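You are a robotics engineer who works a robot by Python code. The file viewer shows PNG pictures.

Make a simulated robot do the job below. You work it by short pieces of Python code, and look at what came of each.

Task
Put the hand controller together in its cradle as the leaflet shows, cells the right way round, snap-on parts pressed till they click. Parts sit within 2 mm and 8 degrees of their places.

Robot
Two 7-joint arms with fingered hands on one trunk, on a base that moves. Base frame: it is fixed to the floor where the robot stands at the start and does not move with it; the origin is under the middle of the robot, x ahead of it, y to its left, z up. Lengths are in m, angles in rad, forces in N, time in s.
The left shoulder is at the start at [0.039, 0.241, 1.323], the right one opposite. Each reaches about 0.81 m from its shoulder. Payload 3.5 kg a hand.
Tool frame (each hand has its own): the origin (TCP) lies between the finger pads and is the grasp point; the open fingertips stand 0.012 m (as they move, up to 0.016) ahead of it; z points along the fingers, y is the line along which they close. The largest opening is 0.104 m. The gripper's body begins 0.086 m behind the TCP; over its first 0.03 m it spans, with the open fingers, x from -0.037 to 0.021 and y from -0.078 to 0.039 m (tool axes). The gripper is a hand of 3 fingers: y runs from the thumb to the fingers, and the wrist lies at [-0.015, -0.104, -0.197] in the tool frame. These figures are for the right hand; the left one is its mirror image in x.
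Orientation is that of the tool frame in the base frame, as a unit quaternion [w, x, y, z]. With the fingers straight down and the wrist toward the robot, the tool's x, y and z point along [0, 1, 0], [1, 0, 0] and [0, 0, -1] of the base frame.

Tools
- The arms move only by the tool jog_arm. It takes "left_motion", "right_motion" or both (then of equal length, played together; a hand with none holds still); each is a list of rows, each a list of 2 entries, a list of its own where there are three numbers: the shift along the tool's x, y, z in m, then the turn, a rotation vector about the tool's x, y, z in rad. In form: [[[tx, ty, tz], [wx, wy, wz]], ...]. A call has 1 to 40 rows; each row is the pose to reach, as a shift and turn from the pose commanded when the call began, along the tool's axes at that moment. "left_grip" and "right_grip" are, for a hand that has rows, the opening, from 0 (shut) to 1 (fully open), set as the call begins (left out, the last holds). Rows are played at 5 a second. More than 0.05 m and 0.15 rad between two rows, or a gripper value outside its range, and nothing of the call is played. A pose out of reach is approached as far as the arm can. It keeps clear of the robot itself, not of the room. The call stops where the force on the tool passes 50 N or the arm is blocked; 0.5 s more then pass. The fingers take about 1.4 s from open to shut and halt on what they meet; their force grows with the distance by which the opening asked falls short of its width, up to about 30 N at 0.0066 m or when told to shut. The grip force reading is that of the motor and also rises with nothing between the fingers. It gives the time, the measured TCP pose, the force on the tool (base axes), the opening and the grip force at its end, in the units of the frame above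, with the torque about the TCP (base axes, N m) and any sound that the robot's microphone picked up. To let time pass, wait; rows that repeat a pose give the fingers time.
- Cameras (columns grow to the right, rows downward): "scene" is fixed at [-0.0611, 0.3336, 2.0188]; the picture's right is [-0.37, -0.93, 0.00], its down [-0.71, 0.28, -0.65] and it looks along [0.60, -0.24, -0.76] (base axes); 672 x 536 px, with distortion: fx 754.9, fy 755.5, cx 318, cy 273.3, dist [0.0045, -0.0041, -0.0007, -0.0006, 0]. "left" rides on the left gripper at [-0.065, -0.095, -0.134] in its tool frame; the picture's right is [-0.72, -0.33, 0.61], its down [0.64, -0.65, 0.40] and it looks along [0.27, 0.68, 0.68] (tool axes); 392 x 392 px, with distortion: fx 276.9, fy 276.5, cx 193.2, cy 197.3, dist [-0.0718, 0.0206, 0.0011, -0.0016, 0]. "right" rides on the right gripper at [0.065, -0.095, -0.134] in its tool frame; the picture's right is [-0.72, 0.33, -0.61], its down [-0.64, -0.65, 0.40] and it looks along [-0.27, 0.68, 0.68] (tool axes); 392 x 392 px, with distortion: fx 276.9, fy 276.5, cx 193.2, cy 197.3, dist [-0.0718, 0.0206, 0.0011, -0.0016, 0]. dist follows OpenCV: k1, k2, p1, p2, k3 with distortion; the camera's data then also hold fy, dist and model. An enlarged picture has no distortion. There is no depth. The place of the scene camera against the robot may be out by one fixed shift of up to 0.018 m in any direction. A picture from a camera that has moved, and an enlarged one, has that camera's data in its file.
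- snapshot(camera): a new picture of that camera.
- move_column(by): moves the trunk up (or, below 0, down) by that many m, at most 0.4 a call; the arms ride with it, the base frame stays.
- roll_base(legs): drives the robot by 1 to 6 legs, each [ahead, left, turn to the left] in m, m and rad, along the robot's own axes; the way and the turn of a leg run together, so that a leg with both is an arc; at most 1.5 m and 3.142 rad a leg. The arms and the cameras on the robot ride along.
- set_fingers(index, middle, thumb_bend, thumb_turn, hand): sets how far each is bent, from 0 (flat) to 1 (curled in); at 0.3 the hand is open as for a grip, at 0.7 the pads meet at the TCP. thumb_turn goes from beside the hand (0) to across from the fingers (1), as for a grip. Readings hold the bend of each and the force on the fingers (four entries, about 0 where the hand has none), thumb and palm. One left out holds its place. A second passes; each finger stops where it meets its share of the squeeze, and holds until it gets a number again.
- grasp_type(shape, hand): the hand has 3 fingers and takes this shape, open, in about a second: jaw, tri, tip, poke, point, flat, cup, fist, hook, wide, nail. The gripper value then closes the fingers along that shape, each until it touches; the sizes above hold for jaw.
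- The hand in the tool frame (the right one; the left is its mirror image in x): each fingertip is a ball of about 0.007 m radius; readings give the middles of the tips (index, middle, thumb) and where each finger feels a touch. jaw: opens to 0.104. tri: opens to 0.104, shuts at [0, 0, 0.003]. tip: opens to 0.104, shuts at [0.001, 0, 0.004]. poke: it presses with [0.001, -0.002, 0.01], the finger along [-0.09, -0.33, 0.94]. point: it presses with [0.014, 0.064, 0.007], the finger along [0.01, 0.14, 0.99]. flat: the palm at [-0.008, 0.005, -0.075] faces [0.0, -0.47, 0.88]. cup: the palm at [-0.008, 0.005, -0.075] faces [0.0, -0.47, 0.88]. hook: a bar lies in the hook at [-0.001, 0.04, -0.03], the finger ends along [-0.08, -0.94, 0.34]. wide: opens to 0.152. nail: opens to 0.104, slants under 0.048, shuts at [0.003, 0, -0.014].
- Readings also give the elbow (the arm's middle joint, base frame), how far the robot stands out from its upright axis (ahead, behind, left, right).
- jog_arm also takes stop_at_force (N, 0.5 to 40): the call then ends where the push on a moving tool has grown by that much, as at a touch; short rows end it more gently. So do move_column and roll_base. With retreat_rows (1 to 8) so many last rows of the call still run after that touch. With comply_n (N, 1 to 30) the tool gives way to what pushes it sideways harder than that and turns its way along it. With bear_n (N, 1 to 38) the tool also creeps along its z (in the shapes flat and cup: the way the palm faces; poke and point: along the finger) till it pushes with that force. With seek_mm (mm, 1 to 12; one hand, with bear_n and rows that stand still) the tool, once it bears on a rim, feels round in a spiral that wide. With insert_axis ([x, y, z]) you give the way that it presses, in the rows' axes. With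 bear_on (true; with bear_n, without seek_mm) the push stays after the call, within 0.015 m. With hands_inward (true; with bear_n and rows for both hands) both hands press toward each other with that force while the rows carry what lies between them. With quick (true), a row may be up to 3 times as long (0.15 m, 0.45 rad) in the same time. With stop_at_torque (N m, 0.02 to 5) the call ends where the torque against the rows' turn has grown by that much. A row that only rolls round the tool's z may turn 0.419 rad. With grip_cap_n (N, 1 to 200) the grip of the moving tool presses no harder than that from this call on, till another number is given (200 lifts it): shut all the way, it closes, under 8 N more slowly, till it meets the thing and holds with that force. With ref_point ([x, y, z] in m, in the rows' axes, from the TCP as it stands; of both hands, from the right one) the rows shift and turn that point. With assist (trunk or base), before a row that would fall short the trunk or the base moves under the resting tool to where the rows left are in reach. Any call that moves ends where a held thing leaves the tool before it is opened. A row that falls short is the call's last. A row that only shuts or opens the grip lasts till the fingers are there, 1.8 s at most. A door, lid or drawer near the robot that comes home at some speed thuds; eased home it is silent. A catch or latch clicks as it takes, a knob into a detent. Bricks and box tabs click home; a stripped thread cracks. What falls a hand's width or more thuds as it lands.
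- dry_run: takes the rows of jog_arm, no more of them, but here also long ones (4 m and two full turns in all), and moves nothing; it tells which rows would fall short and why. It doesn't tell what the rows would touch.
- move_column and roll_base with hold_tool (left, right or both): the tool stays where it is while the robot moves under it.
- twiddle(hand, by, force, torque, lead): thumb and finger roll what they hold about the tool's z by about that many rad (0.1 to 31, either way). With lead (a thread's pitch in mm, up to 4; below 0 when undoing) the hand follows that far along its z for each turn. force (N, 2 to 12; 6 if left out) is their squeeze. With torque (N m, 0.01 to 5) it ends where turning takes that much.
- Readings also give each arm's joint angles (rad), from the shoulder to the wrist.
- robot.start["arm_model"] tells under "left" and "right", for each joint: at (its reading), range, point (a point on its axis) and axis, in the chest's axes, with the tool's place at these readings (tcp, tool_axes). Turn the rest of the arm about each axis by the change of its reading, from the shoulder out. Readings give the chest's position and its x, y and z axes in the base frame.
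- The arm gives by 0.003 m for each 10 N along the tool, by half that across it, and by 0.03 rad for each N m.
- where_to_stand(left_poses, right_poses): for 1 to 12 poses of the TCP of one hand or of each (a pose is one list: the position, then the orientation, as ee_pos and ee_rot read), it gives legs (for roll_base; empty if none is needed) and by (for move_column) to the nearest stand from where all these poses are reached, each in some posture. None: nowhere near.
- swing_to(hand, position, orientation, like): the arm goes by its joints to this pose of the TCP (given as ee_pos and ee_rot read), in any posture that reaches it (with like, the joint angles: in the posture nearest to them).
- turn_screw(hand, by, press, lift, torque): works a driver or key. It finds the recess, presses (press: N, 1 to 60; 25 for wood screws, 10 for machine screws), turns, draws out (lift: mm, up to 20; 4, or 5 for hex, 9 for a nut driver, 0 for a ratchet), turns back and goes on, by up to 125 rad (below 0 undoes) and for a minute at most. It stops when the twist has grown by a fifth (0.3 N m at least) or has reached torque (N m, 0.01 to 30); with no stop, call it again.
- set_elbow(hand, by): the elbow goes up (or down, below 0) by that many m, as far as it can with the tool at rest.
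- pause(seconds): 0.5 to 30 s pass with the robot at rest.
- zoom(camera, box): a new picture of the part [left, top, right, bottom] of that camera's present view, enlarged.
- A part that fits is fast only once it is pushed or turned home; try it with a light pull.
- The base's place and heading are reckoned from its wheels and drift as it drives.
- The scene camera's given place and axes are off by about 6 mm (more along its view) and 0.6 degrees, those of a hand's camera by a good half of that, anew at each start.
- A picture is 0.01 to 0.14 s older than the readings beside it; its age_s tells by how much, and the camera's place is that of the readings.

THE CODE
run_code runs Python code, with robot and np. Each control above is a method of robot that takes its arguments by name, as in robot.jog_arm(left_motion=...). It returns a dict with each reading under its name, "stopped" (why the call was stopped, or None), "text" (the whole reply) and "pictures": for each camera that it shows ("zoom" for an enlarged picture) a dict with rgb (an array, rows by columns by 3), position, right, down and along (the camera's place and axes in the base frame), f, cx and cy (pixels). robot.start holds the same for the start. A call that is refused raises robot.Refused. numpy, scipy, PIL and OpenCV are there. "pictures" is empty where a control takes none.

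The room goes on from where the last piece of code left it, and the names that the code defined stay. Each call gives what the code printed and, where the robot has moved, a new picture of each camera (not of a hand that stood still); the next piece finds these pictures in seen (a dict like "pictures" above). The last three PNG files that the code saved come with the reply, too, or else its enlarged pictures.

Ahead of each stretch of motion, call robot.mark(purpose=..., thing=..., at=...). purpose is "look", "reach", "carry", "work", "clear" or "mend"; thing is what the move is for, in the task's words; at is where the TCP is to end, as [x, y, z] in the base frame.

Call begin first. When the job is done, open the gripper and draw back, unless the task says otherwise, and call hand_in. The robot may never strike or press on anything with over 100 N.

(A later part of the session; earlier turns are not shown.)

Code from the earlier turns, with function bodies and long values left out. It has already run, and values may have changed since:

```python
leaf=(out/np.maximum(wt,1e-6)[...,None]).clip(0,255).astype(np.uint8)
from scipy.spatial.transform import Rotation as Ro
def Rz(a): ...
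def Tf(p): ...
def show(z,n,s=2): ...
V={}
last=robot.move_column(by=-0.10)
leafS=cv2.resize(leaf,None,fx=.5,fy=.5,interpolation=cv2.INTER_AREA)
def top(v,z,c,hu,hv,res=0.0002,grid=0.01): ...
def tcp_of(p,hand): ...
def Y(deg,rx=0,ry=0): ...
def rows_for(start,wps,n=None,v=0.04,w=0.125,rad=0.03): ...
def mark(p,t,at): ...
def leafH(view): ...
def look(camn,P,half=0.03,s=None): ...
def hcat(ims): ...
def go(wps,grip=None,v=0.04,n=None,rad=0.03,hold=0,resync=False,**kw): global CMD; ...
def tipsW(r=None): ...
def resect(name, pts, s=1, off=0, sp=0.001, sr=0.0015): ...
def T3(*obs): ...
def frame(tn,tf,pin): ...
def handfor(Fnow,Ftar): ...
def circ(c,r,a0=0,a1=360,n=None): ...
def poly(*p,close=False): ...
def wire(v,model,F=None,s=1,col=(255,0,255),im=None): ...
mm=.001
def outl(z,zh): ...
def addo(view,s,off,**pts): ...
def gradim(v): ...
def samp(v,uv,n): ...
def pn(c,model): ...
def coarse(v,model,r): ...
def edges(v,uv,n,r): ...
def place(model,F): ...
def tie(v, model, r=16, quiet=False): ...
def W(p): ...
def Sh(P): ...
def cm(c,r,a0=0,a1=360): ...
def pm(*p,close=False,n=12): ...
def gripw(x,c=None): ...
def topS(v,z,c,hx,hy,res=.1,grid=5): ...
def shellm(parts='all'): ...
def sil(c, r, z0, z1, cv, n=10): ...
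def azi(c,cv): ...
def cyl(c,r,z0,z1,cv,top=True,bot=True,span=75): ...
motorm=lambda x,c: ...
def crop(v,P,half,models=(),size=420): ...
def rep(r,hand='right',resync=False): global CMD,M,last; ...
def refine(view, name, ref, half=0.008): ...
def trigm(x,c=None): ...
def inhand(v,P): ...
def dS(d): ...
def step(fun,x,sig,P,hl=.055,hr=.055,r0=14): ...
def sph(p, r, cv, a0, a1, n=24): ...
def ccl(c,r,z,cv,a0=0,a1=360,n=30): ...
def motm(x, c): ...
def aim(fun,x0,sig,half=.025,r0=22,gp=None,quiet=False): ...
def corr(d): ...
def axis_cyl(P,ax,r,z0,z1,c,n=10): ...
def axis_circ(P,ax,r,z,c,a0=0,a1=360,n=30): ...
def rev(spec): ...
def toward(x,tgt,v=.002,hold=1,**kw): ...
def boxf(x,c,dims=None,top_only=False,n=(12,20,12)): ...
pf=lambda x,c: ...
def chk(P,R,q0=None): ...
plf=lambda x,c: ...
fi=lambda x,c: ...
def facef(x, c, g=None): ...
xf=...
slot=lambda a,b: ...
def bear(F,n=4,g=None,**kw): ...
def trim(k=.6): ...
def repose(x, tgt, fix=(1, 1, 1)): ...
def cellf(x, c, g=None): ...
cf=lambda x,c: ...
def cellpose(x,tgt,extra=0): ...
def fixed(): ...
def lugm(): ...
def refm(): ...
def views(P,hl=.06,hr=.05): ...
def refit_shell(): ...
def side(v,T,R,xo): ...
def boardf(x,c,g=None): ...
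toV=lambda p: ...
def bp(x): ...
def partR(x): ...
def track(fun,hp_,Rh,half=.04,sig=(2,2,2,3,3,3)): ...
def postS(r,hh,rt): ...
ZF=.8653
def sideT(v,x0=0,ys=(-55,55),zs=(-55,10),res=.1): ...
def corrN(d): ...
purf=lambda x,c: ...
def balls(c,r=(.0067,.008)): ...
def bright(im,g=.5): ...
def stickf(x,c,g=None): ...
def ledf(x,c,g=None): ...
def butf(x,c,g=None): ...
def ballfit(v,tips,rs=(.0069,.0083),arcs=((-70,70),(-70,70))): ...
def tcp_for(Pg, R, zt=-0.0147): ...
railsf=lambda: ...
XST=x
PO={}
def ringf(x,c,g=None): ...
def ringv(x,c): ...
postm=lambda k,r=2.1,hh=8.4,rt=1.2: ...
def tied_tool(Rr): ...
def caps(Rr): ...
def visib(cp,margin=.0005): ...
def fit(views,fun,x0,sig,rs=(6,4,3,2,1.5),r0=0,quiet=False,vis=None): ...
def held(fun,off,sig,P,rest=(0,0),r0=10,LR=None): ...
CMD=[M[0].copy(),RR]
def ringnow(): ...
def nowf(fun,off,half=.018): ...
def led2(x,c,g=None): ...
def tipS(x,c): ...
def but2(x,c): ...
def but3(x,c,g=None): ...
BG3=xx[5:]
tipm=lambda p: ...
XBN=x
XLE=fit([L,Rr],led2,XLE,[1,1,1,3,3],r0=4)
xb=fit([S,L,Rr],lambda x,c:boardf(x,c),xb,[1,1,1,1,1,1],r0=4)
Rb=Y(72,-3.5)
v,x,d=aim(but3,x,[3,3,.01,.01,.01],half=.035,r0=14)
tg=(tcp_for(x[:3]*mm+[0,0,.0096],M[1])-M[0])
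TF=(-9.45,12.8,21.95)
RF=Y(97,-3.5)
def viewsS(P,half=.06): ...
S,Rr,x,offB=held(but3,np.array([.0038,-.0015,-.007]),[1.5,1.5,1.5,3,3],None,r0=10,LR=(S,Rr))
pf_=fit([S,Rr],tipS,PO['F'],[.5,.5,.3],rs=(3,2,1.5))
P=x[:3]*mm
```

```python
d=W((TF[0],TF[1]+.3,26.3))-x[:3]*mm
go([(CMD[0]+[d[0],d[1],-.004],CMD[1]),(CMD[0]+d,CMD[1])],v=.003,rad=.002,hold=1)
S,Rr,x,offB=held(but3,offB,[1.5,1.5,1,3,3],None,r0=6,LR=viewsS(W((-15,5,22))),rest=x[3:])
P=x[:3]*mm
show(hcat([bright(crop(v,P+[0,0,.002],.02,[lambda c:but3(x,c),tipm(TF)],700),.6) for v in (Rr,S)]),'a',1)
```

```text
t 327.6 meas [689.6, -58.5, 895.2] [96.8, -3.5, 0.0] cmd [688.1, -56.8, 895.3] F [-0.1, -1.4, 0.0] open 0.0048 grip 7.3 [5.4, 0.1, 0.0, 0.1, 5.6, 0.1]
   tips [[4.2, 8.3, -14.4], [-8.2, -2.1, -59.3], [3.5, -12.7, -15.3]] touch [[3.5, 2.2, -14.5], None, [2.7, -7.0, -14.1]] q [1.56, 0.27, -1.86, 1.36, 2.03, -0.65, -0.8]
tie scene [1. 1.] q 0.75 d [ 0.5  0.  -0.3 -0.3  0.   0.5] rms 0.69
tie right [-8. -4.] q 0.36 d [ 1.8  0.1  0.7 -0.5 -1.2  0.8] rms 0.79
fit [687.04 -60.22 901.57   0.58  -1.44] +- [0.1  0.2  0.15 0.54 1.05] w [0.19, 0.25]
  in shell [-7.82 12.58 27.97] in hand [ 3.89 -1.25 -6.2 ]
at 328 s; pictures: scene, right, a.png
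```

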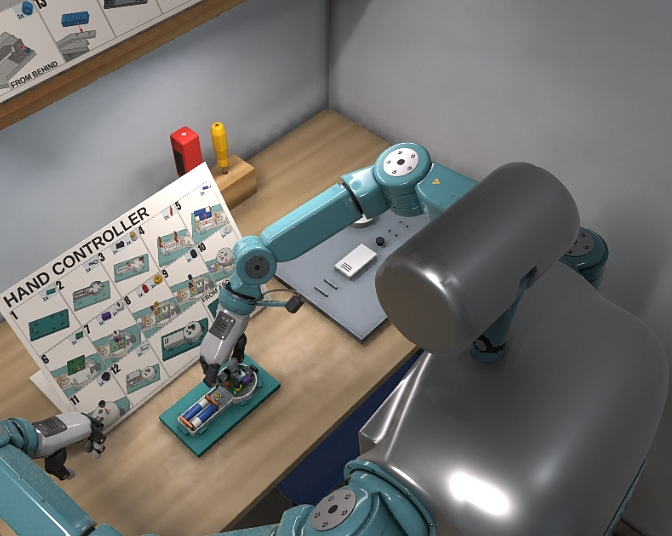

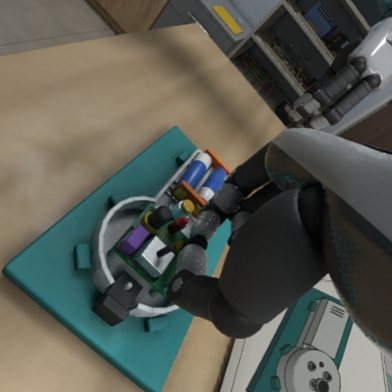

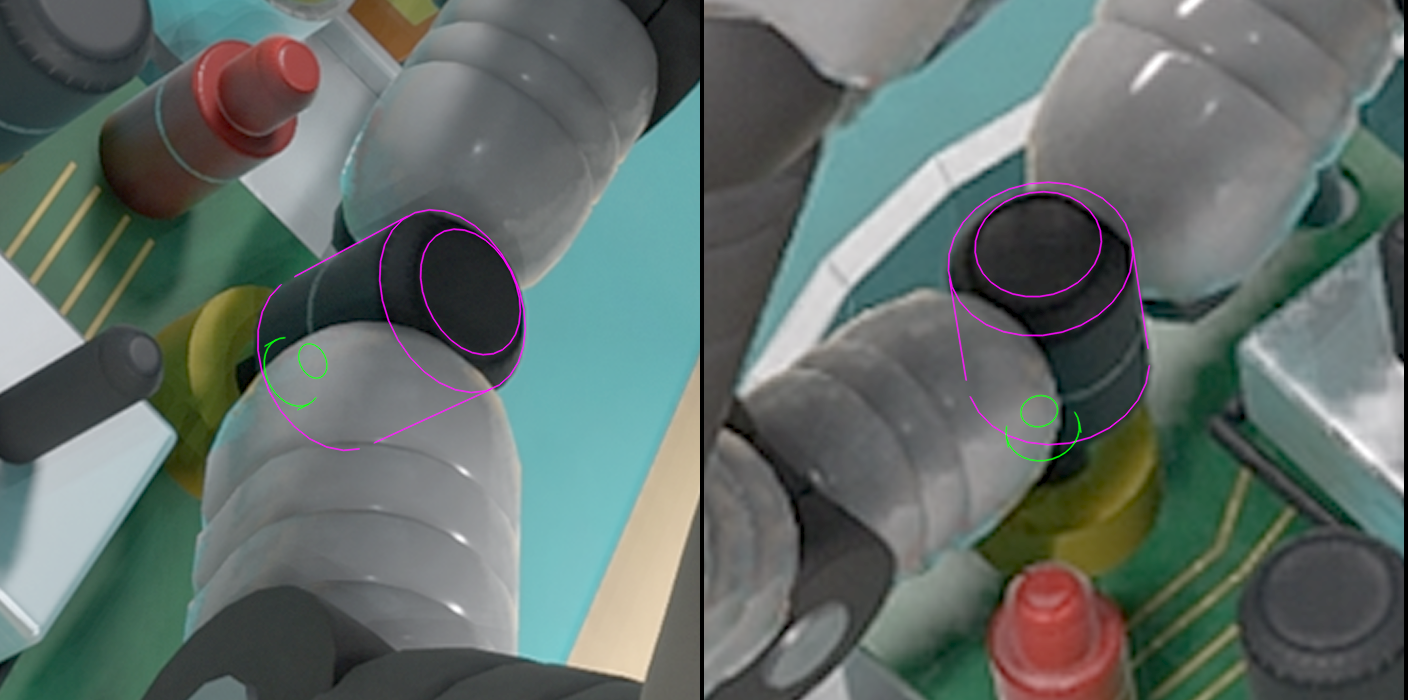

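```python
vi=visib(caps(Rr))
def but4(x,c):
    r,h1,r2,h2,hs=BG3
    return rev([('c',r,0.15,80),('s',r,.5,h1-.4),('c',r,h1,180),('c',r,4.1,70),('c',r2,h2,180)])(x,c)
for dz in (0,-.7,-1.4):
    xx=fit([S,Rr],but4,np.r_[x[0]-dz*.55,x[1]-dz*.75,x[2]+dz,.4,-.2],[1.5,1.5,1.5,1,1],rs=(3,2,1.5,1.2),vis=vi);print('  ',Sh(xx[:3]*mm).round(2))
    if dz==-.7: xm_=xx
show(hcat([bright(crop(v,P+[0,0,.004],.014,[lambda c:but4(xm_,c),tipm(TF),lambda c:led2(XLE,c)],700),.6) for v in (Rr,S)]),'a',1)
```

```text
fit [687.03 -60.29 901.57   0.81  -0.56] +- [0.11 0.2  0.17 0.55 0.82] w [0.15, 0.18]
   [-7.75 12.57 27.97]
fit [687.13 -60.18 901.37   0.78  -0.37] +- [0.11 0.2  0.19 0.57 0.83] w [0.14, 0.17]
   [-7.86 12.67 27.77]
fit [687.81 -59.22 900.31  -0.08  -0.27] +- [0.17 0.33 0.31 0.62 0.88] w [0.08, 0.13]
   [-8.82 13.35 26.71]
at 328 s; pictures: a.png
```

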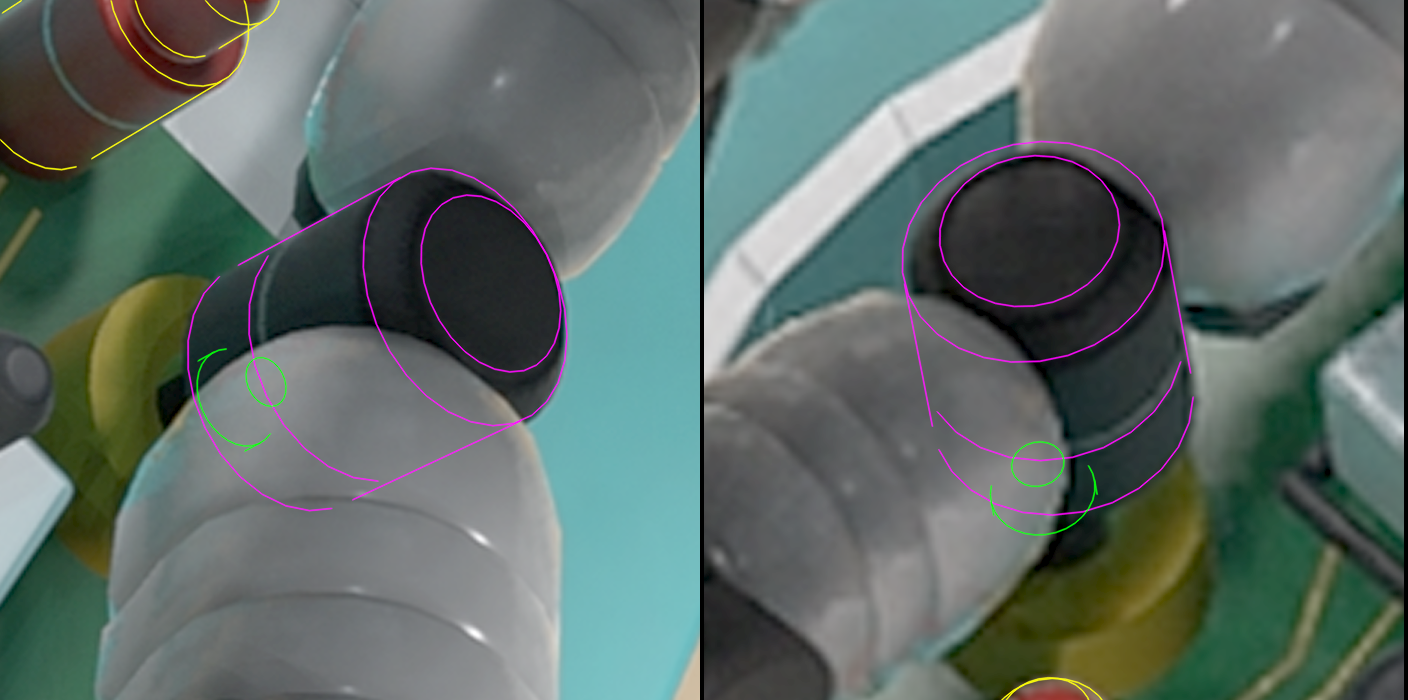

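```python
but4=lambda x,c:rev([('c',BG3[0],0.15,80),('s',BG3[0],.5,BG3[1]-.4),('c',BG3[0],BG3[1],180),('c',BG3[2],BG3[3],180)])(x,c)
go([(CMD[0]+dS((-1.3,0,-2.0)),CMD[1])],v=.0012,hold=0) if abs(np.linalg.norm(dS((1,0,0)))-.001)<1e-5 else print('dS',dS((1,0,0)))
S,Rr,x,offB=held(but4,offB,[1.5,1.5,.5,1,1],None,r0=6,LR=viewsS(W((-15,5,22))),rest=(.6,-.4))
P=x[:3]*mm
show(hcat([bright(crop(v,P+[0,0,.003],.016,[lambda c:but4(x,c),tipm(TF),lambda c:led2(XLE,c)],700),.6) for v in (Rr,S)]),'a',1)
```

```text
t 328.5 meas [690.3, -56.0, 892.9] [96.8, -3.4, 0.1] cmd [688.1, -55.5, 893.3] F [0.6, 0.3, -0.2] open 0.0048 grip 6.9 [5.5, 0.1, 0.0, 0.0, 5.5, 0.1]
   tips [[4.2, 8.3, -14.4], [-8.2, -2.1, -59.3], [3.5, -12.7, -15.3]] touch [[2.8, 3.5, -14.7], None, [2.0, -7.2, -15.3]] q [1.56, 0.26, -1.85, 1.35, 2.03, -0.66, -0.8]
tie scene [1. 1.] q 0.74 d [ 0.6 -0.  -0.4 -0.3  0.   0.5] rms 0.67
tie right [-6. -4.] q 0.36 d [ 2.  -0.6  0.3  0.2 -1.  -0.6] rms 0.84
fit [687.63 -57.77 899.     0.89  -0.59] +- [0.1  0.2  0.18 0.51 0.81] w [0.14, 0.23]
  in shell [-10.27  13.19  25.4 ] in hand [ 3.94 -1.36 -6.27]
at 329 s; pictures: scene, a.png
```

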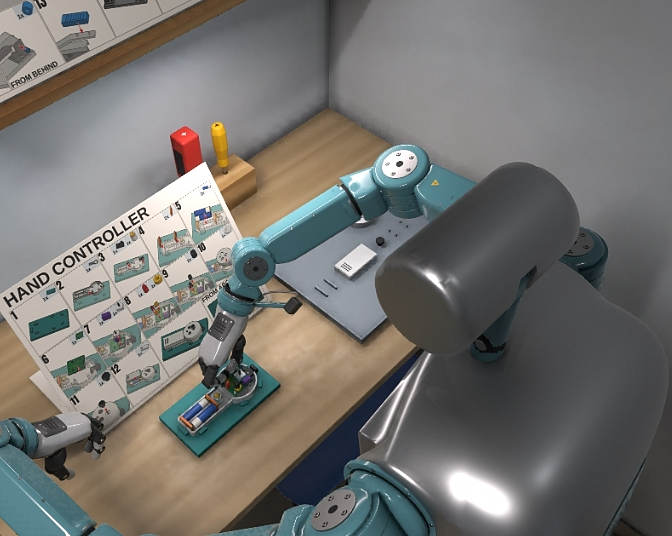

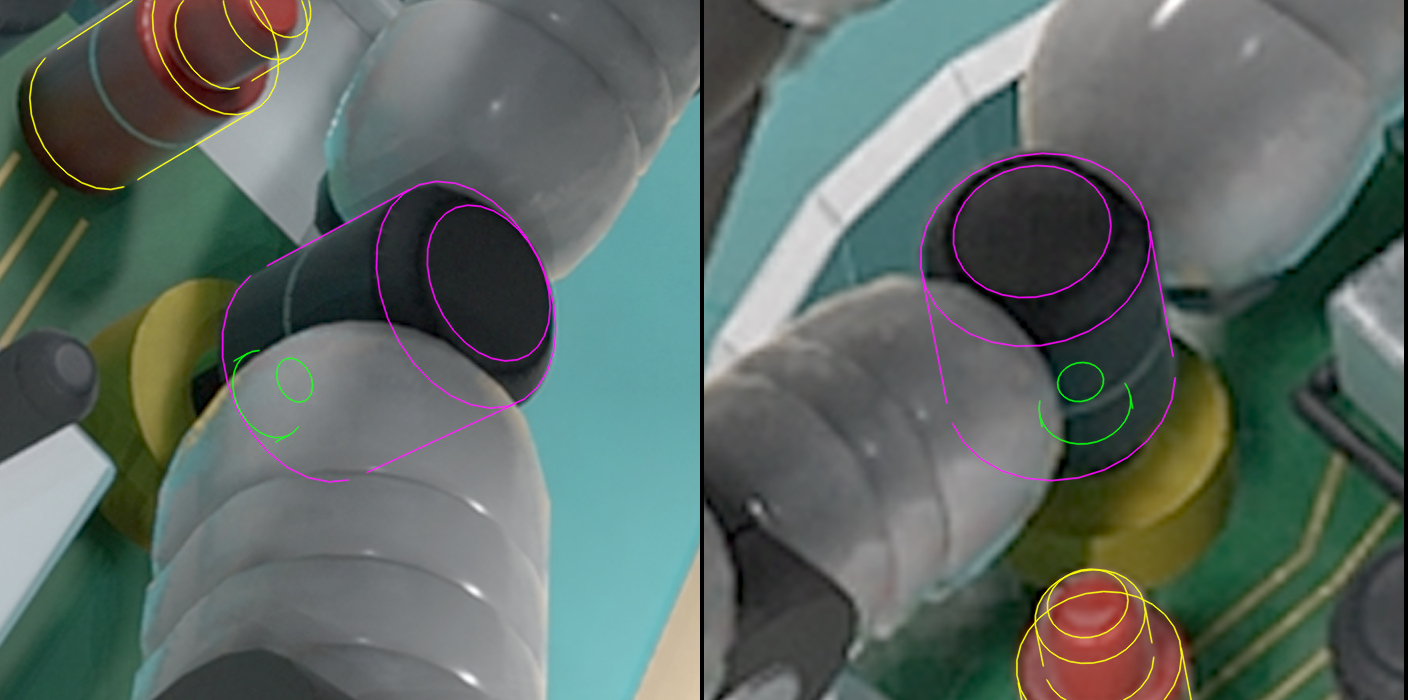

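```python
go([(CMD[0]+dS((.5,-.6,-.3)),CMD[1]),(CMD[0]+dS((.5,-.6,-2.0)),CMD[1])],v=.001,rad=.0003,hold=0)
S,Rr,x,offB=held(but4,offB,[1.5,1.5,.5,2,2],None,r0=6,LR=viewsS(W((-15,5,22))),rest=(.6,-.4))
if Tf(last['right_wrist_force'])[2]<1.5 and np.linalg.norm(Sh(x[:3]*mm)[:2]-TF[:2])<1.0:
    bear(2.5,3)
    S,Rr,x,offB=held(but4,offB,[1.5,1.5,.5,2,2],None,r0=6,LR=viewsS(W((-15,5,22))),rest=(.6,-.4))
P=x[:3]*mm
show(hcat([bright(crop(v,P+[0,0,.003],.018,[lambda c:but4(x,c)],700),.6) for v in (Rr,S)]),'a',1)
```

```text
t 329.6 meas [688.6, -56.0, 891.3] [96.8, -3.4, 0.1] cmd [687.5, -56.0, 891.3] F [0.3, -0.9, 0.3] open 0.0048 grip 6.9 [5.5, 0.0, 0.0, 0.0, 5.6, 0.1]
   tips [[4.2, 8.3, -14.4], [-8.2, -2.1, -59.3], [3.5, -12.7, -15.3]] touch [[2.9, 3.2, -13.7], None, [2.8, -6.5, -14.8]] q [1.55, 0.26, -1.86, 1.36, 2.02, -0.65, -0.8]
tie scene [1. 1.] q 0.72 d [ 0.4  0.1 -0.1 -0.3  0.   0.5] rms 0.71
tie right [-7. -5.] q 0.36 d [ 0.7  0.1 -0.   0.  -1.  -2.4] rms 0.74
fit [686.16 -57.78 897.44   0.28  -0.77] +- [0.1  0.2  0.14 0.55 1.05] w [0.24, 0.27]
  in shell [-10.27  11.72  23.84] in hand [ 3.89 -1.43 -6.41]
at 330 s; pictures: scene, a.png
```

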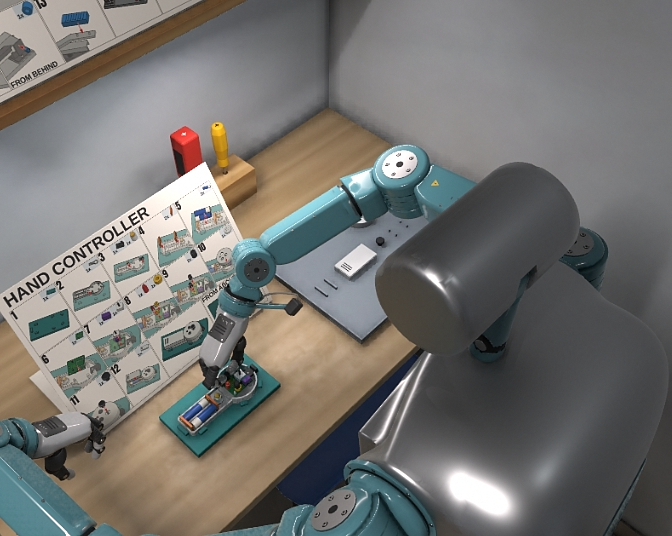

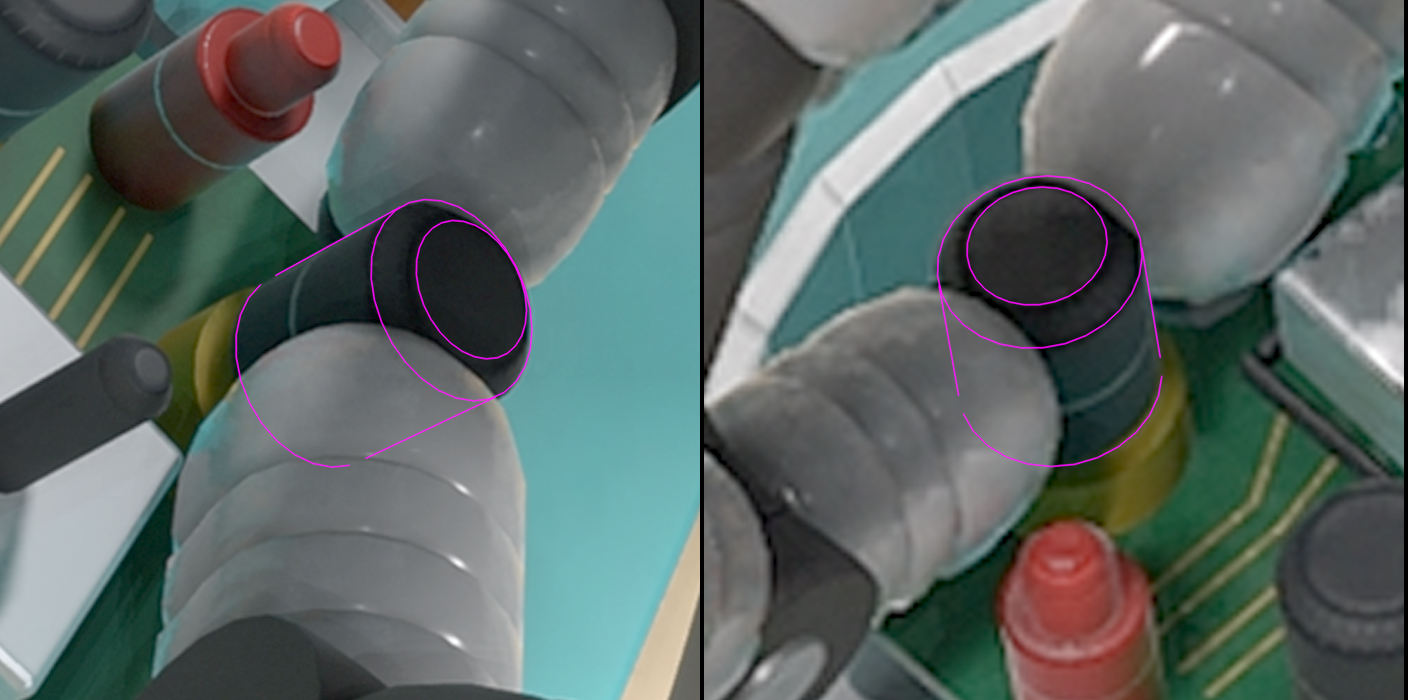

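```python
go([(CMD[0]+dS((.3,.4,-1.0)),CMD[1])],v=.0012,hold=0)
bear(2.5,3)
S,Rr,x,offB=held(but4,offB,[1.5,1.5,.5,2,2],None,r0=6,LR=viewsS(W((-15,5,22))),rest=(.6,-.4))
P=x[:3]*mm
show(hcat([bright(crop(v,P+[0,0,.003],.018,[lambda c:but4(x,c)],700),.6) for v in (Rr,S)]),'a',1)
```

```text
t 330.2 meas [688.7, -57.0, 889.6] [96.8, -3.4, 0.1] cmd [687.9, -56.3, 890.3] F [-0.8, 0.1, 0.1] open 0.0048 grip 6.9 [5.5, 0.0, 0.0, 0.1, 5.5, 0.0]
   tips [[4.2, 8.3, -14.4], [-8.2, -2.1, -59.3], [3.5, -12.7, -15.3]] touch [[2.8, 3.0, -13.8], None, [3.3, -6.9, -15.3]] q [1.55, 0.26, -1.86, 1.35, 2.03, -0.65, -0.8]
t 331.1 meas [689.5, -56.3, 888.1] [96.8, -3.5, -0.1] cmd [687.9, -56.3, 890.3] F [0.5, -0.0, 0.9] open 0.0048 grip 7.1 [5.7, 0.0, 0.0, 0.0, 7.6, 0.1]
   tips [[4.2, 8.3, -14.4], [-8.2, -2.1, -59.3], [3.5, -12.7, -15.3]] touch [[2.5, 3.3, -13.7], None, [4.2, -8.9, -14.1]] q [1.54, 0.26, -1.85, 1.35, 2.02, -0.65, -0.8]
tie scene [1. 2.] q 0.71 d [ 0.5  0.1 -0.1 -0.3  0.   0.5] rms 0.72
tie right [-9. -4.] q 0.39 d [ 1.3 -0.6  1.3 -0.7 -1.1 -1.6] rms 0.82
fit [687.09 -58.39 895.41   0.4   -0.98] +- [0.1  0.21 0.13 0.53 0.95] w [0.25, 0.31]
  in shell [-9.65 12.65 21.81] in hand [ 3.83 -1.31 -6.82]
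at 331 s; pictures: scene, a.png
```

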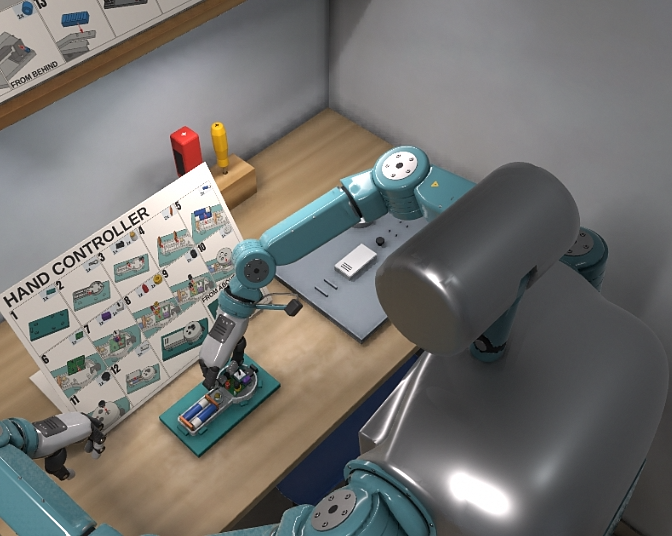

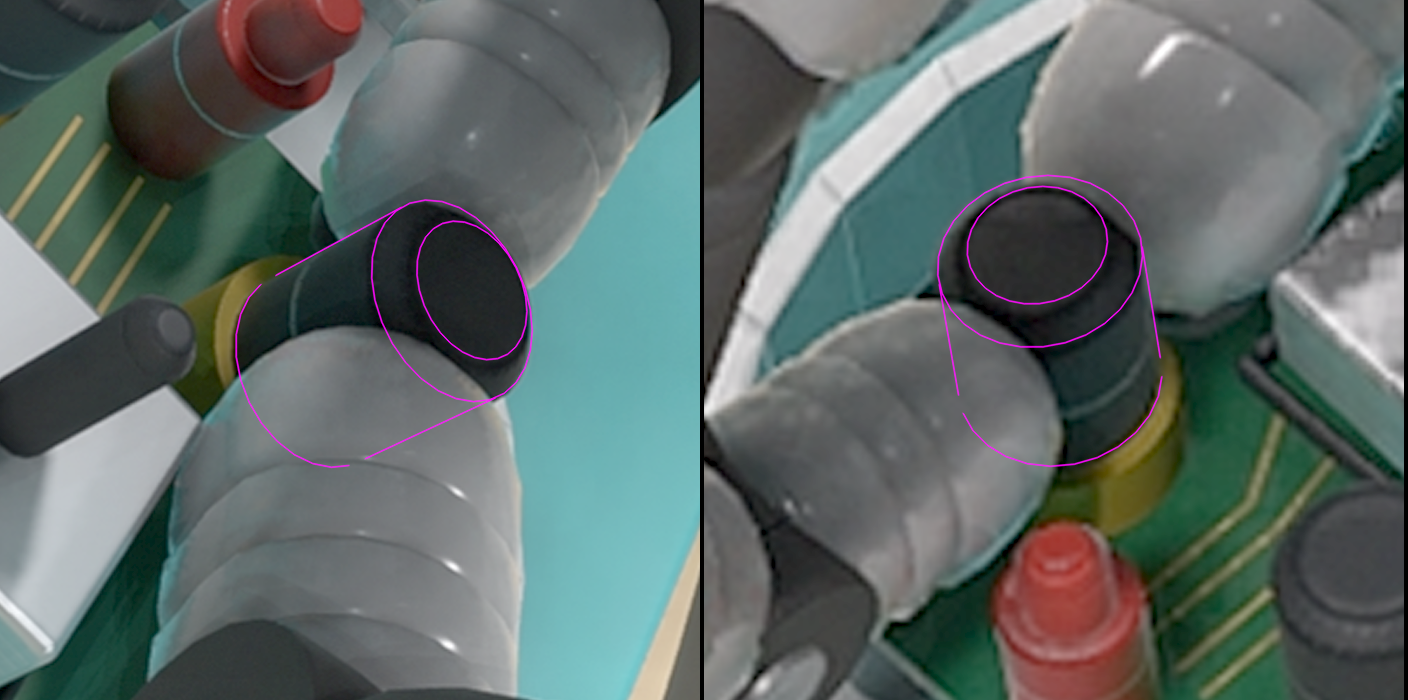

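```python
mark('clear','black button',M[0]+[0,-.04,.05])
CMD[0]=M[0].copy()
go([(CMD[0]+[0,0,.0008],CMD[1])],grip=.135,n=1,hold=1)
go([(CMD[0]+[0,0,.026],CMD[1]),(CMD[0]+[0,-.045,.05],Y(70))],v=.012,rad=.006)
L,Rr=views(W((-12,0,22)));S=look('scene',W((-20,0,17)),.06,6);S['d']=np.zeros(6);tie(S,refm(),6)
vs=[L,Rr,S]
XBF=fit(vs,but4,np.r_[W(TF)*1000,0,0],[1,1,1,3,3],r0=5);print(Sh(XBF[:3]*mm))
XBN=fit(vs,but4,XBN,[1,1,1,3,3],r0=4);print(Sh(XBN[:3]*mm))
XLE=fit(vs,led2,XLE,[1,1,1,3,3],r0=4);print(Sh(XLE[:3]*mm))
SG=np.array([15.6,9.3,1.92,21.3]);XST=fit(vs,stickf,XST,[1,1,1,2,2,2],r0=4);print(Sh(XST[:3]*mm))
xb=fit(vs,lambda x,c:boardf(x,c),xb,[1,1,1,1,1,1],r0=4);print(Sh(xb[:3]*mm));EXTRA=[np.array(l) for l in boardf(xb,None)][:4]
P=W((-5,0,24))
allm=lambda c:but4(XBF,c)+but4(XBN,c)+led2(XLE,c)+stickf(XST,c)
show(hcat([bright(crop(v,P,.032,[allm],620),.8) for v in vs]),'a',1)
```

```text
t 332.6 meas [689.3, -56.0, 887.0] [96.9, -3.4, -0.0] cmd [689.5, -56.3, 888.9] F [-0.8, -1.4, 0.5] open 0.0145 grip 0.2 [0.1, 0.0, 0.0, 0.0, 0.2, 0.0]
   tips [[3.3, 13.4, -13.7], [-8.2, -2.9, -52.8], [2.4, -15.5, -15.1]] touch [] q [1.54, 0.26, -1.85, 1.35, 2.02, -0.65, -0.81]
t 334.8 meas [688.7, -100.8, 937.5] [69.8, -0.2, 0.3] cmd [689.5, -101.3, 938.9] F [0.8, 0.2, -0.2] open 0.0137 grip 0.1 [0.1, 0.0, 0.0, 0.0, 0.0, 0.0]
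   tips [[3.3, 13.4, -13.7], [-7.7, -3.4, -46.7], [2.6, -14.9, -14.9]] touch [] q [1.96, 0.32, -2.24, 1.75, 1.51, -0.34, 0.37]
tie right [-7. -2.] q 0.51 d [ 1.8  1.  -0.1 -1.8 -0.5  4.6] rms 0.56
tie scene [1. 1.] q 0.87 d [-0.1  0.3  0.6 -0.4 -0.   0.7] rms 0.72
fit [687.25 -58.02 895.49  -0.21  -0.22] +- [0.08 0.09 0.05 0.47 0.49] w [0.56, 0.6, 0.66]
[-10.0213  12.8035  21.8883]
fit [661.35 -57.79 895.43  -0.33  -0.69] +- [0.07 0.08 0.05 0.42 0.46] w [0.54, 0.71, 0.57]
[-10.463  -13.0972  21.8254]
fit [674.18 -48.04 890.48   0.59   0.58] +- [0.08 0.09 0.05 0.42 0.47] w [0.46, 0.44, 0.54]
[-20.103   -0.1796  16.8779]
fit [674.03 -76.11 890.27  -1.33   0.22  -0.03] +- [0.07 0.06 0.05 0.32 0.31 0.31] w [0.36, 0.57, 0.39]
[ 7.9597 -0.5647 16.6713]
fit [673.91 -65.02 890.35  -0.     0.07  -0.24] +- [0.03 0.03 0.04 0.08 0.13 0.12] w [0.39, 0.54, 0.47]
[-3.1235 -0.587  16.7472]
at 335 s; pictures: scene, right, a.png
```

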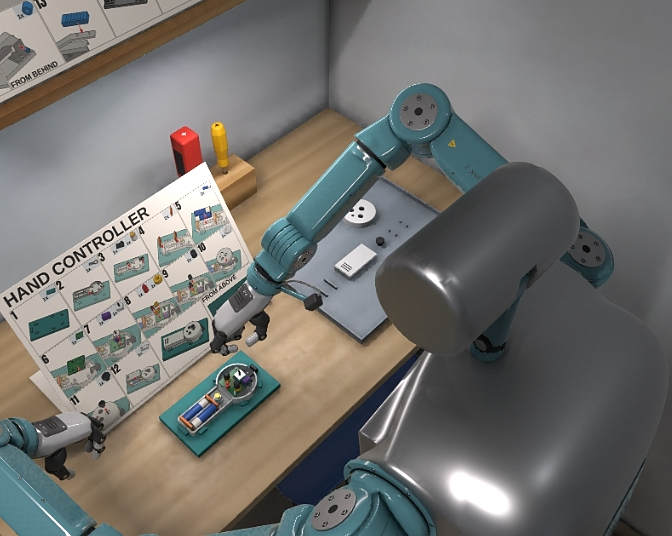

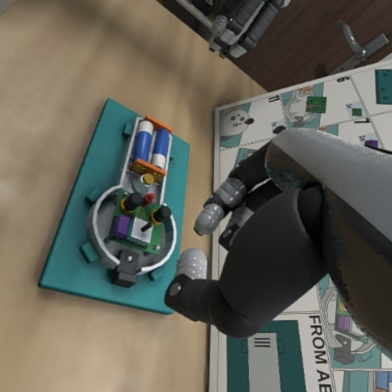

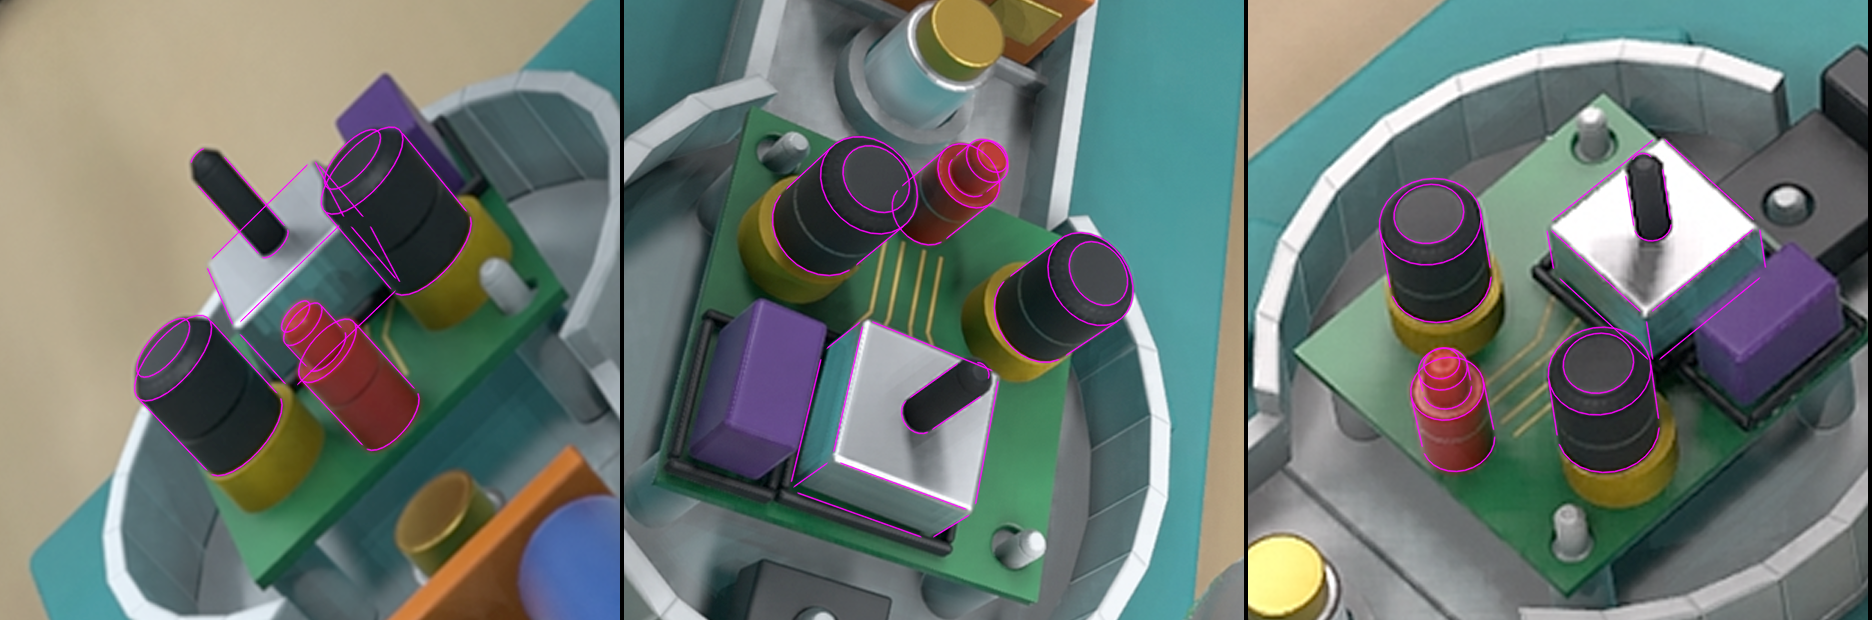

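```python
print(type(leaf),getattr(leaf,'shape',None),type(leafS))
try: show(leaf,'a',1400/leaf.shape[1])
except Exception as e: print(e)
print(xf,FG if 'FG' in globals() else None)
show(hcat([crop(V['B'],np.array([.797,-.529,.875]),.05,[],700),crop(V['R16'],np.array([.797,-.529,.875]),.05,[],700)]),'b',1)
```

```text
<class 'numpy.ndarray'> (1750, 2400, 3) <class 'numpy.ndarray'>
[ 796.3129 -526.6157  883.8483   -0.0348    0.0001    0.        8.9703
    6.2307   -9.0566   12.9325    5.9192  -19.0293    3.2334   35.2877] None
at 335 s; pictures: a.png, b.png
```

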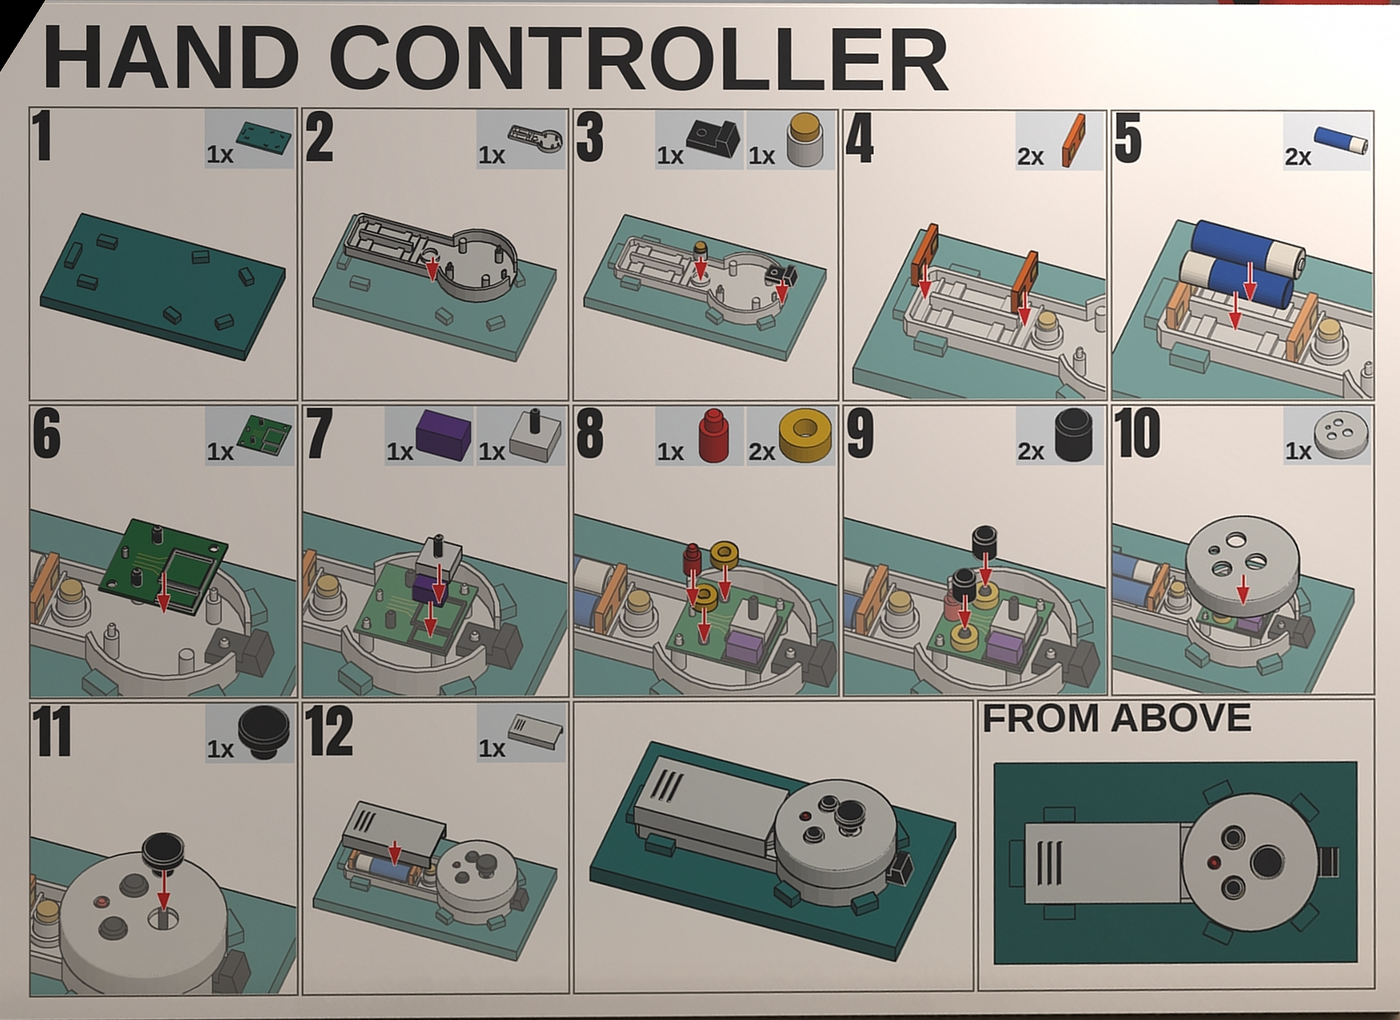

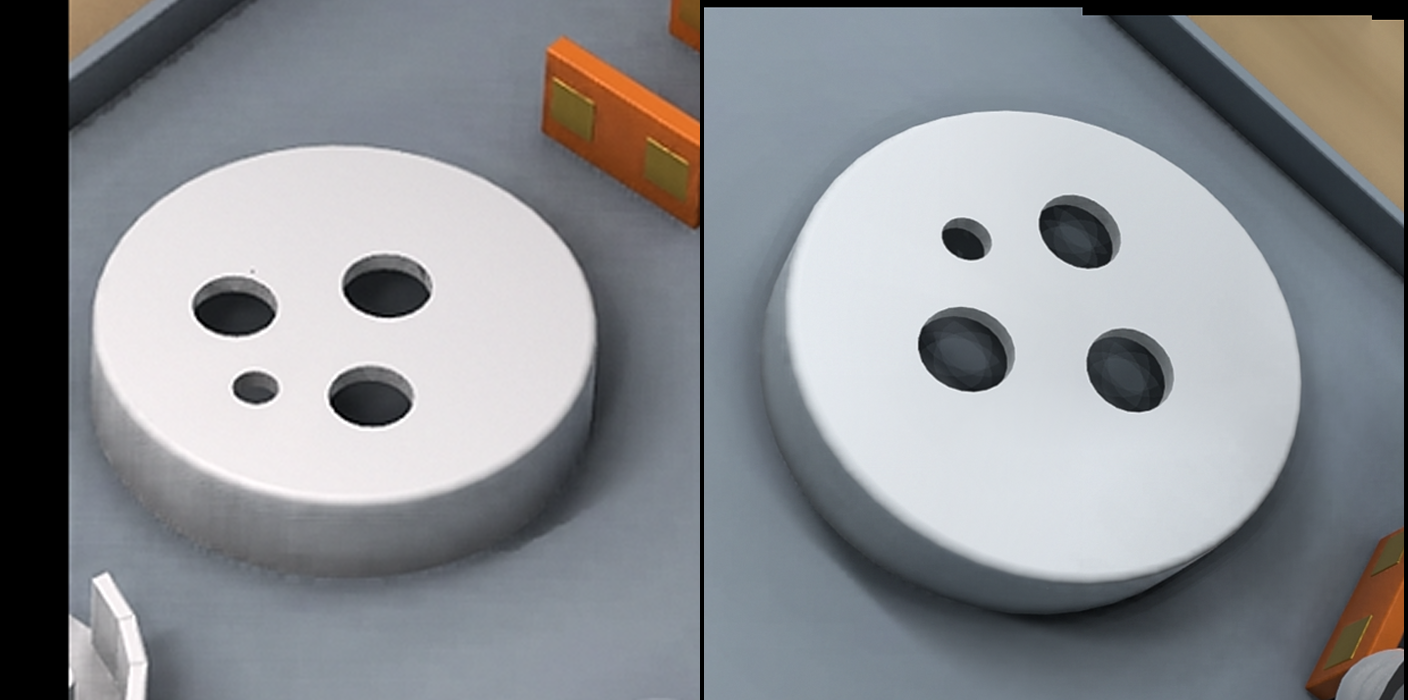

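```python
FG=(9,6.25,-9,13,5.93,-19,3.22,35.4)
def face2(x,c,g=None):
    r,hh,e=g if g is not None else FH
    R=Rz(np.radians(x[3]-90))@Ro.from_rotvec(np.radians([x[4],x[5],0])).as_matrix();P=np.array(x[:3])*mm;ax=R[:,2]
    gg=FG;o=place([cm((gg[0],0,0),gg[1]),cm((gg[2],gg[3],0),gg[4]),cm((gg[2],-gg[3],0),gg[4]),cm((gg[5],0,0),gg[6])],(P,R))
    return o+[axis_circ(P,ax,r-e,-e,c,100,260,60),axis_circ(P,ax,r,-hh,c,-78,78,60)]+axis_cyl(P,ax,r,-hh+1,-2,c,n=12)
for vv in (V['B'],V['R16']):
    xx=fit([vv],lambda x,c:face2(np.r_[x[:2],865.2+x[7],x[3:6]],c,x[6:]),[796.5,-527,0,0,0,0,35.8,16.5,.3],[3,3,.01,2,.01,.01,.5,2,.2],r0=14)
    ims=crop(vv,np.array([.797,-.528,.875]),.045,[lambda c:face2(np.r_[xx[:2],865.2+xx[7],xx[3:6]],c,xx[6:])],700)
    if vv is V['B']: i0=ims
show(hcat([i0,ims]),'a',1)
show(top(V['B'],ZF,(.80,-.53),.07,.08,res=.0002),'b',1)
```

```text
fit [ 797.82 -528.42   -0.     -0.23    0.      0.     35.75   16.14    0.35] +- [0.14 0.17 0.01 0.33 0.01 0.01 0.11 0.23 0.08] w [0.74]
fit [ 797.73 -529.55   -0.     -0.38    0.      0.     36.09   16.97    0.56] +- [0.14 0.03 0.01 0.15 0.01 0.01 0.11 0.23 0.06] w [0.57]
at 335 s; pictures: a.png, b.png
```

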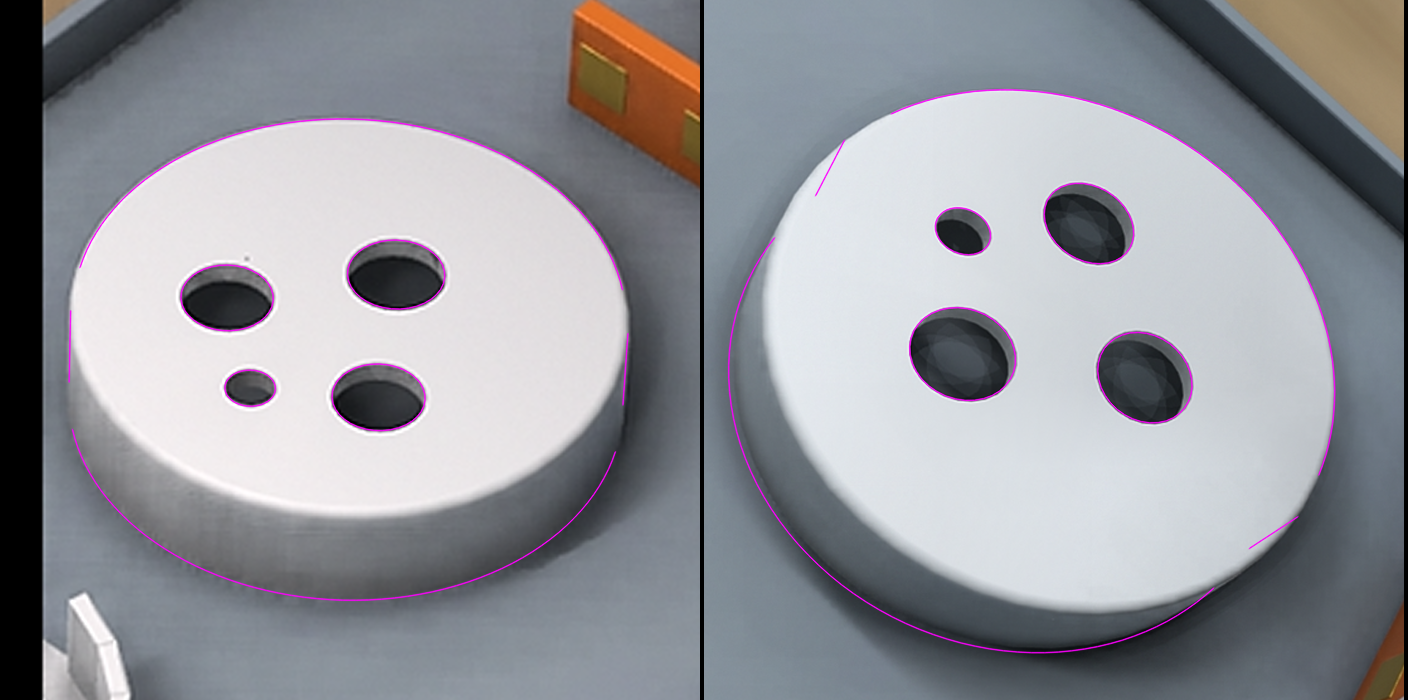

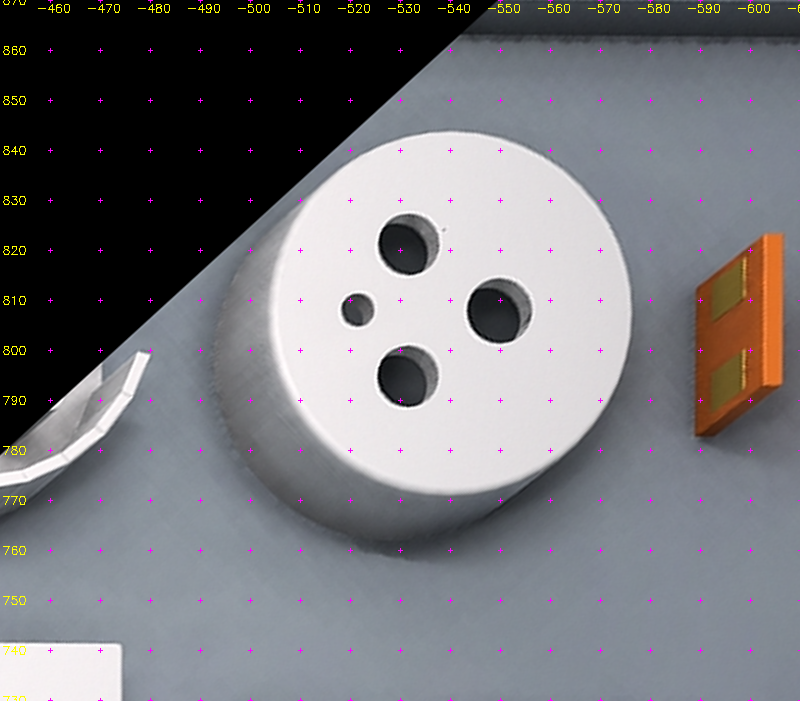

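```python
FH=(35.9,16.6,.45)
PFp=np.array([.7985,-.5300,.8650]);RFp=Y(0,-1)
GJ=np.array([-.0005,.0008,.0033])   # camera-frame middle of the three pads
Tg=PFp+[0,0,.0105]-RFp@GJ
mark('reach','face plate',Tg)
rep(robot.grasp_type(shape='jaw',hand='right'))
CMD[0]=M[0].copy()
Th=Tg+[0,0,.026]
wps=[(np.array([.70,-.22,.95]),Y(50)),(np.array([.79,-.50,.94]),RFp),(Th+[0,0,.014],RFp),(Th,RFp)]
t=robot.dry_run(right_motion=rows_for(CMD,wps+[(Tg,RFp)],v=.04,rad=.02))['text'];print(t[:200])
if 'every row is in reach' in t:
    go(wps,grip=.8,v=.04,rad=.02,hold=1)
    v,x,d=aim(face2,[798.5,-530,881.6,-.3,0,0],[3,3,.01,2,.01,.01],half=.055);print(d*1000)
    V['R23']=v
    show(crop(v,x[:3]*mm,.055,[lambda c:face2(x,c)],800),'a',1)
```

```text
t 335.7 meas [688.7, -100.7, 937.1] [69.8, -0.1, 0.3] cmd [689.5, -101.3, 938.9] F [-0.1, 0.5, -1.0] open 0.0931 grip 0.1 [0.2, 0.0, 0.0, 0.0, 0.0, 0.0]
   tips [[3.5, 54.7, 3.1], [-10.7, 53.0, 4.9], [1.1, -57.1, 2.4]] touch [] q [1.96, 0.32, -2.24, 1.75, 1.52, -0.34, 0.36]
every row is in reach
right fingertips at the last pose, as now bent (base frame): [[0.996, -0.123, 0.878], [1.004, -0.138, 0.877], [0.891, -0.177, 0.878]]
t 340.2 meas [797.2, -529.9, 905.6] [-0.0, -1.0, -0.0] cmd [797.6, -529.5, 904.8] F [0.1, -0.3, 0.0] open 0.0838 grip 0.1 [0.0, 0.0, 0.1, 0.1, 0.1, 0.1]
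   tips [[6.0, 49.0, 4.2], [-11.2, 48.5, 4.5], [-0.3, -50.0, 2.9]] touch [] q [1.78, 1.2, -2.11, 1.63, 1.02, -0.59, 0.89]
fit [ 799.31 -529.45  881.6    -0.02    0.     -0.  ] +- [0.03 0.03 0.01 0.12 0.01 0.01] w [0.37]
[  2.1253   0.437  -24.0433]
at 340 s; pictures: scene, right, a.png
```

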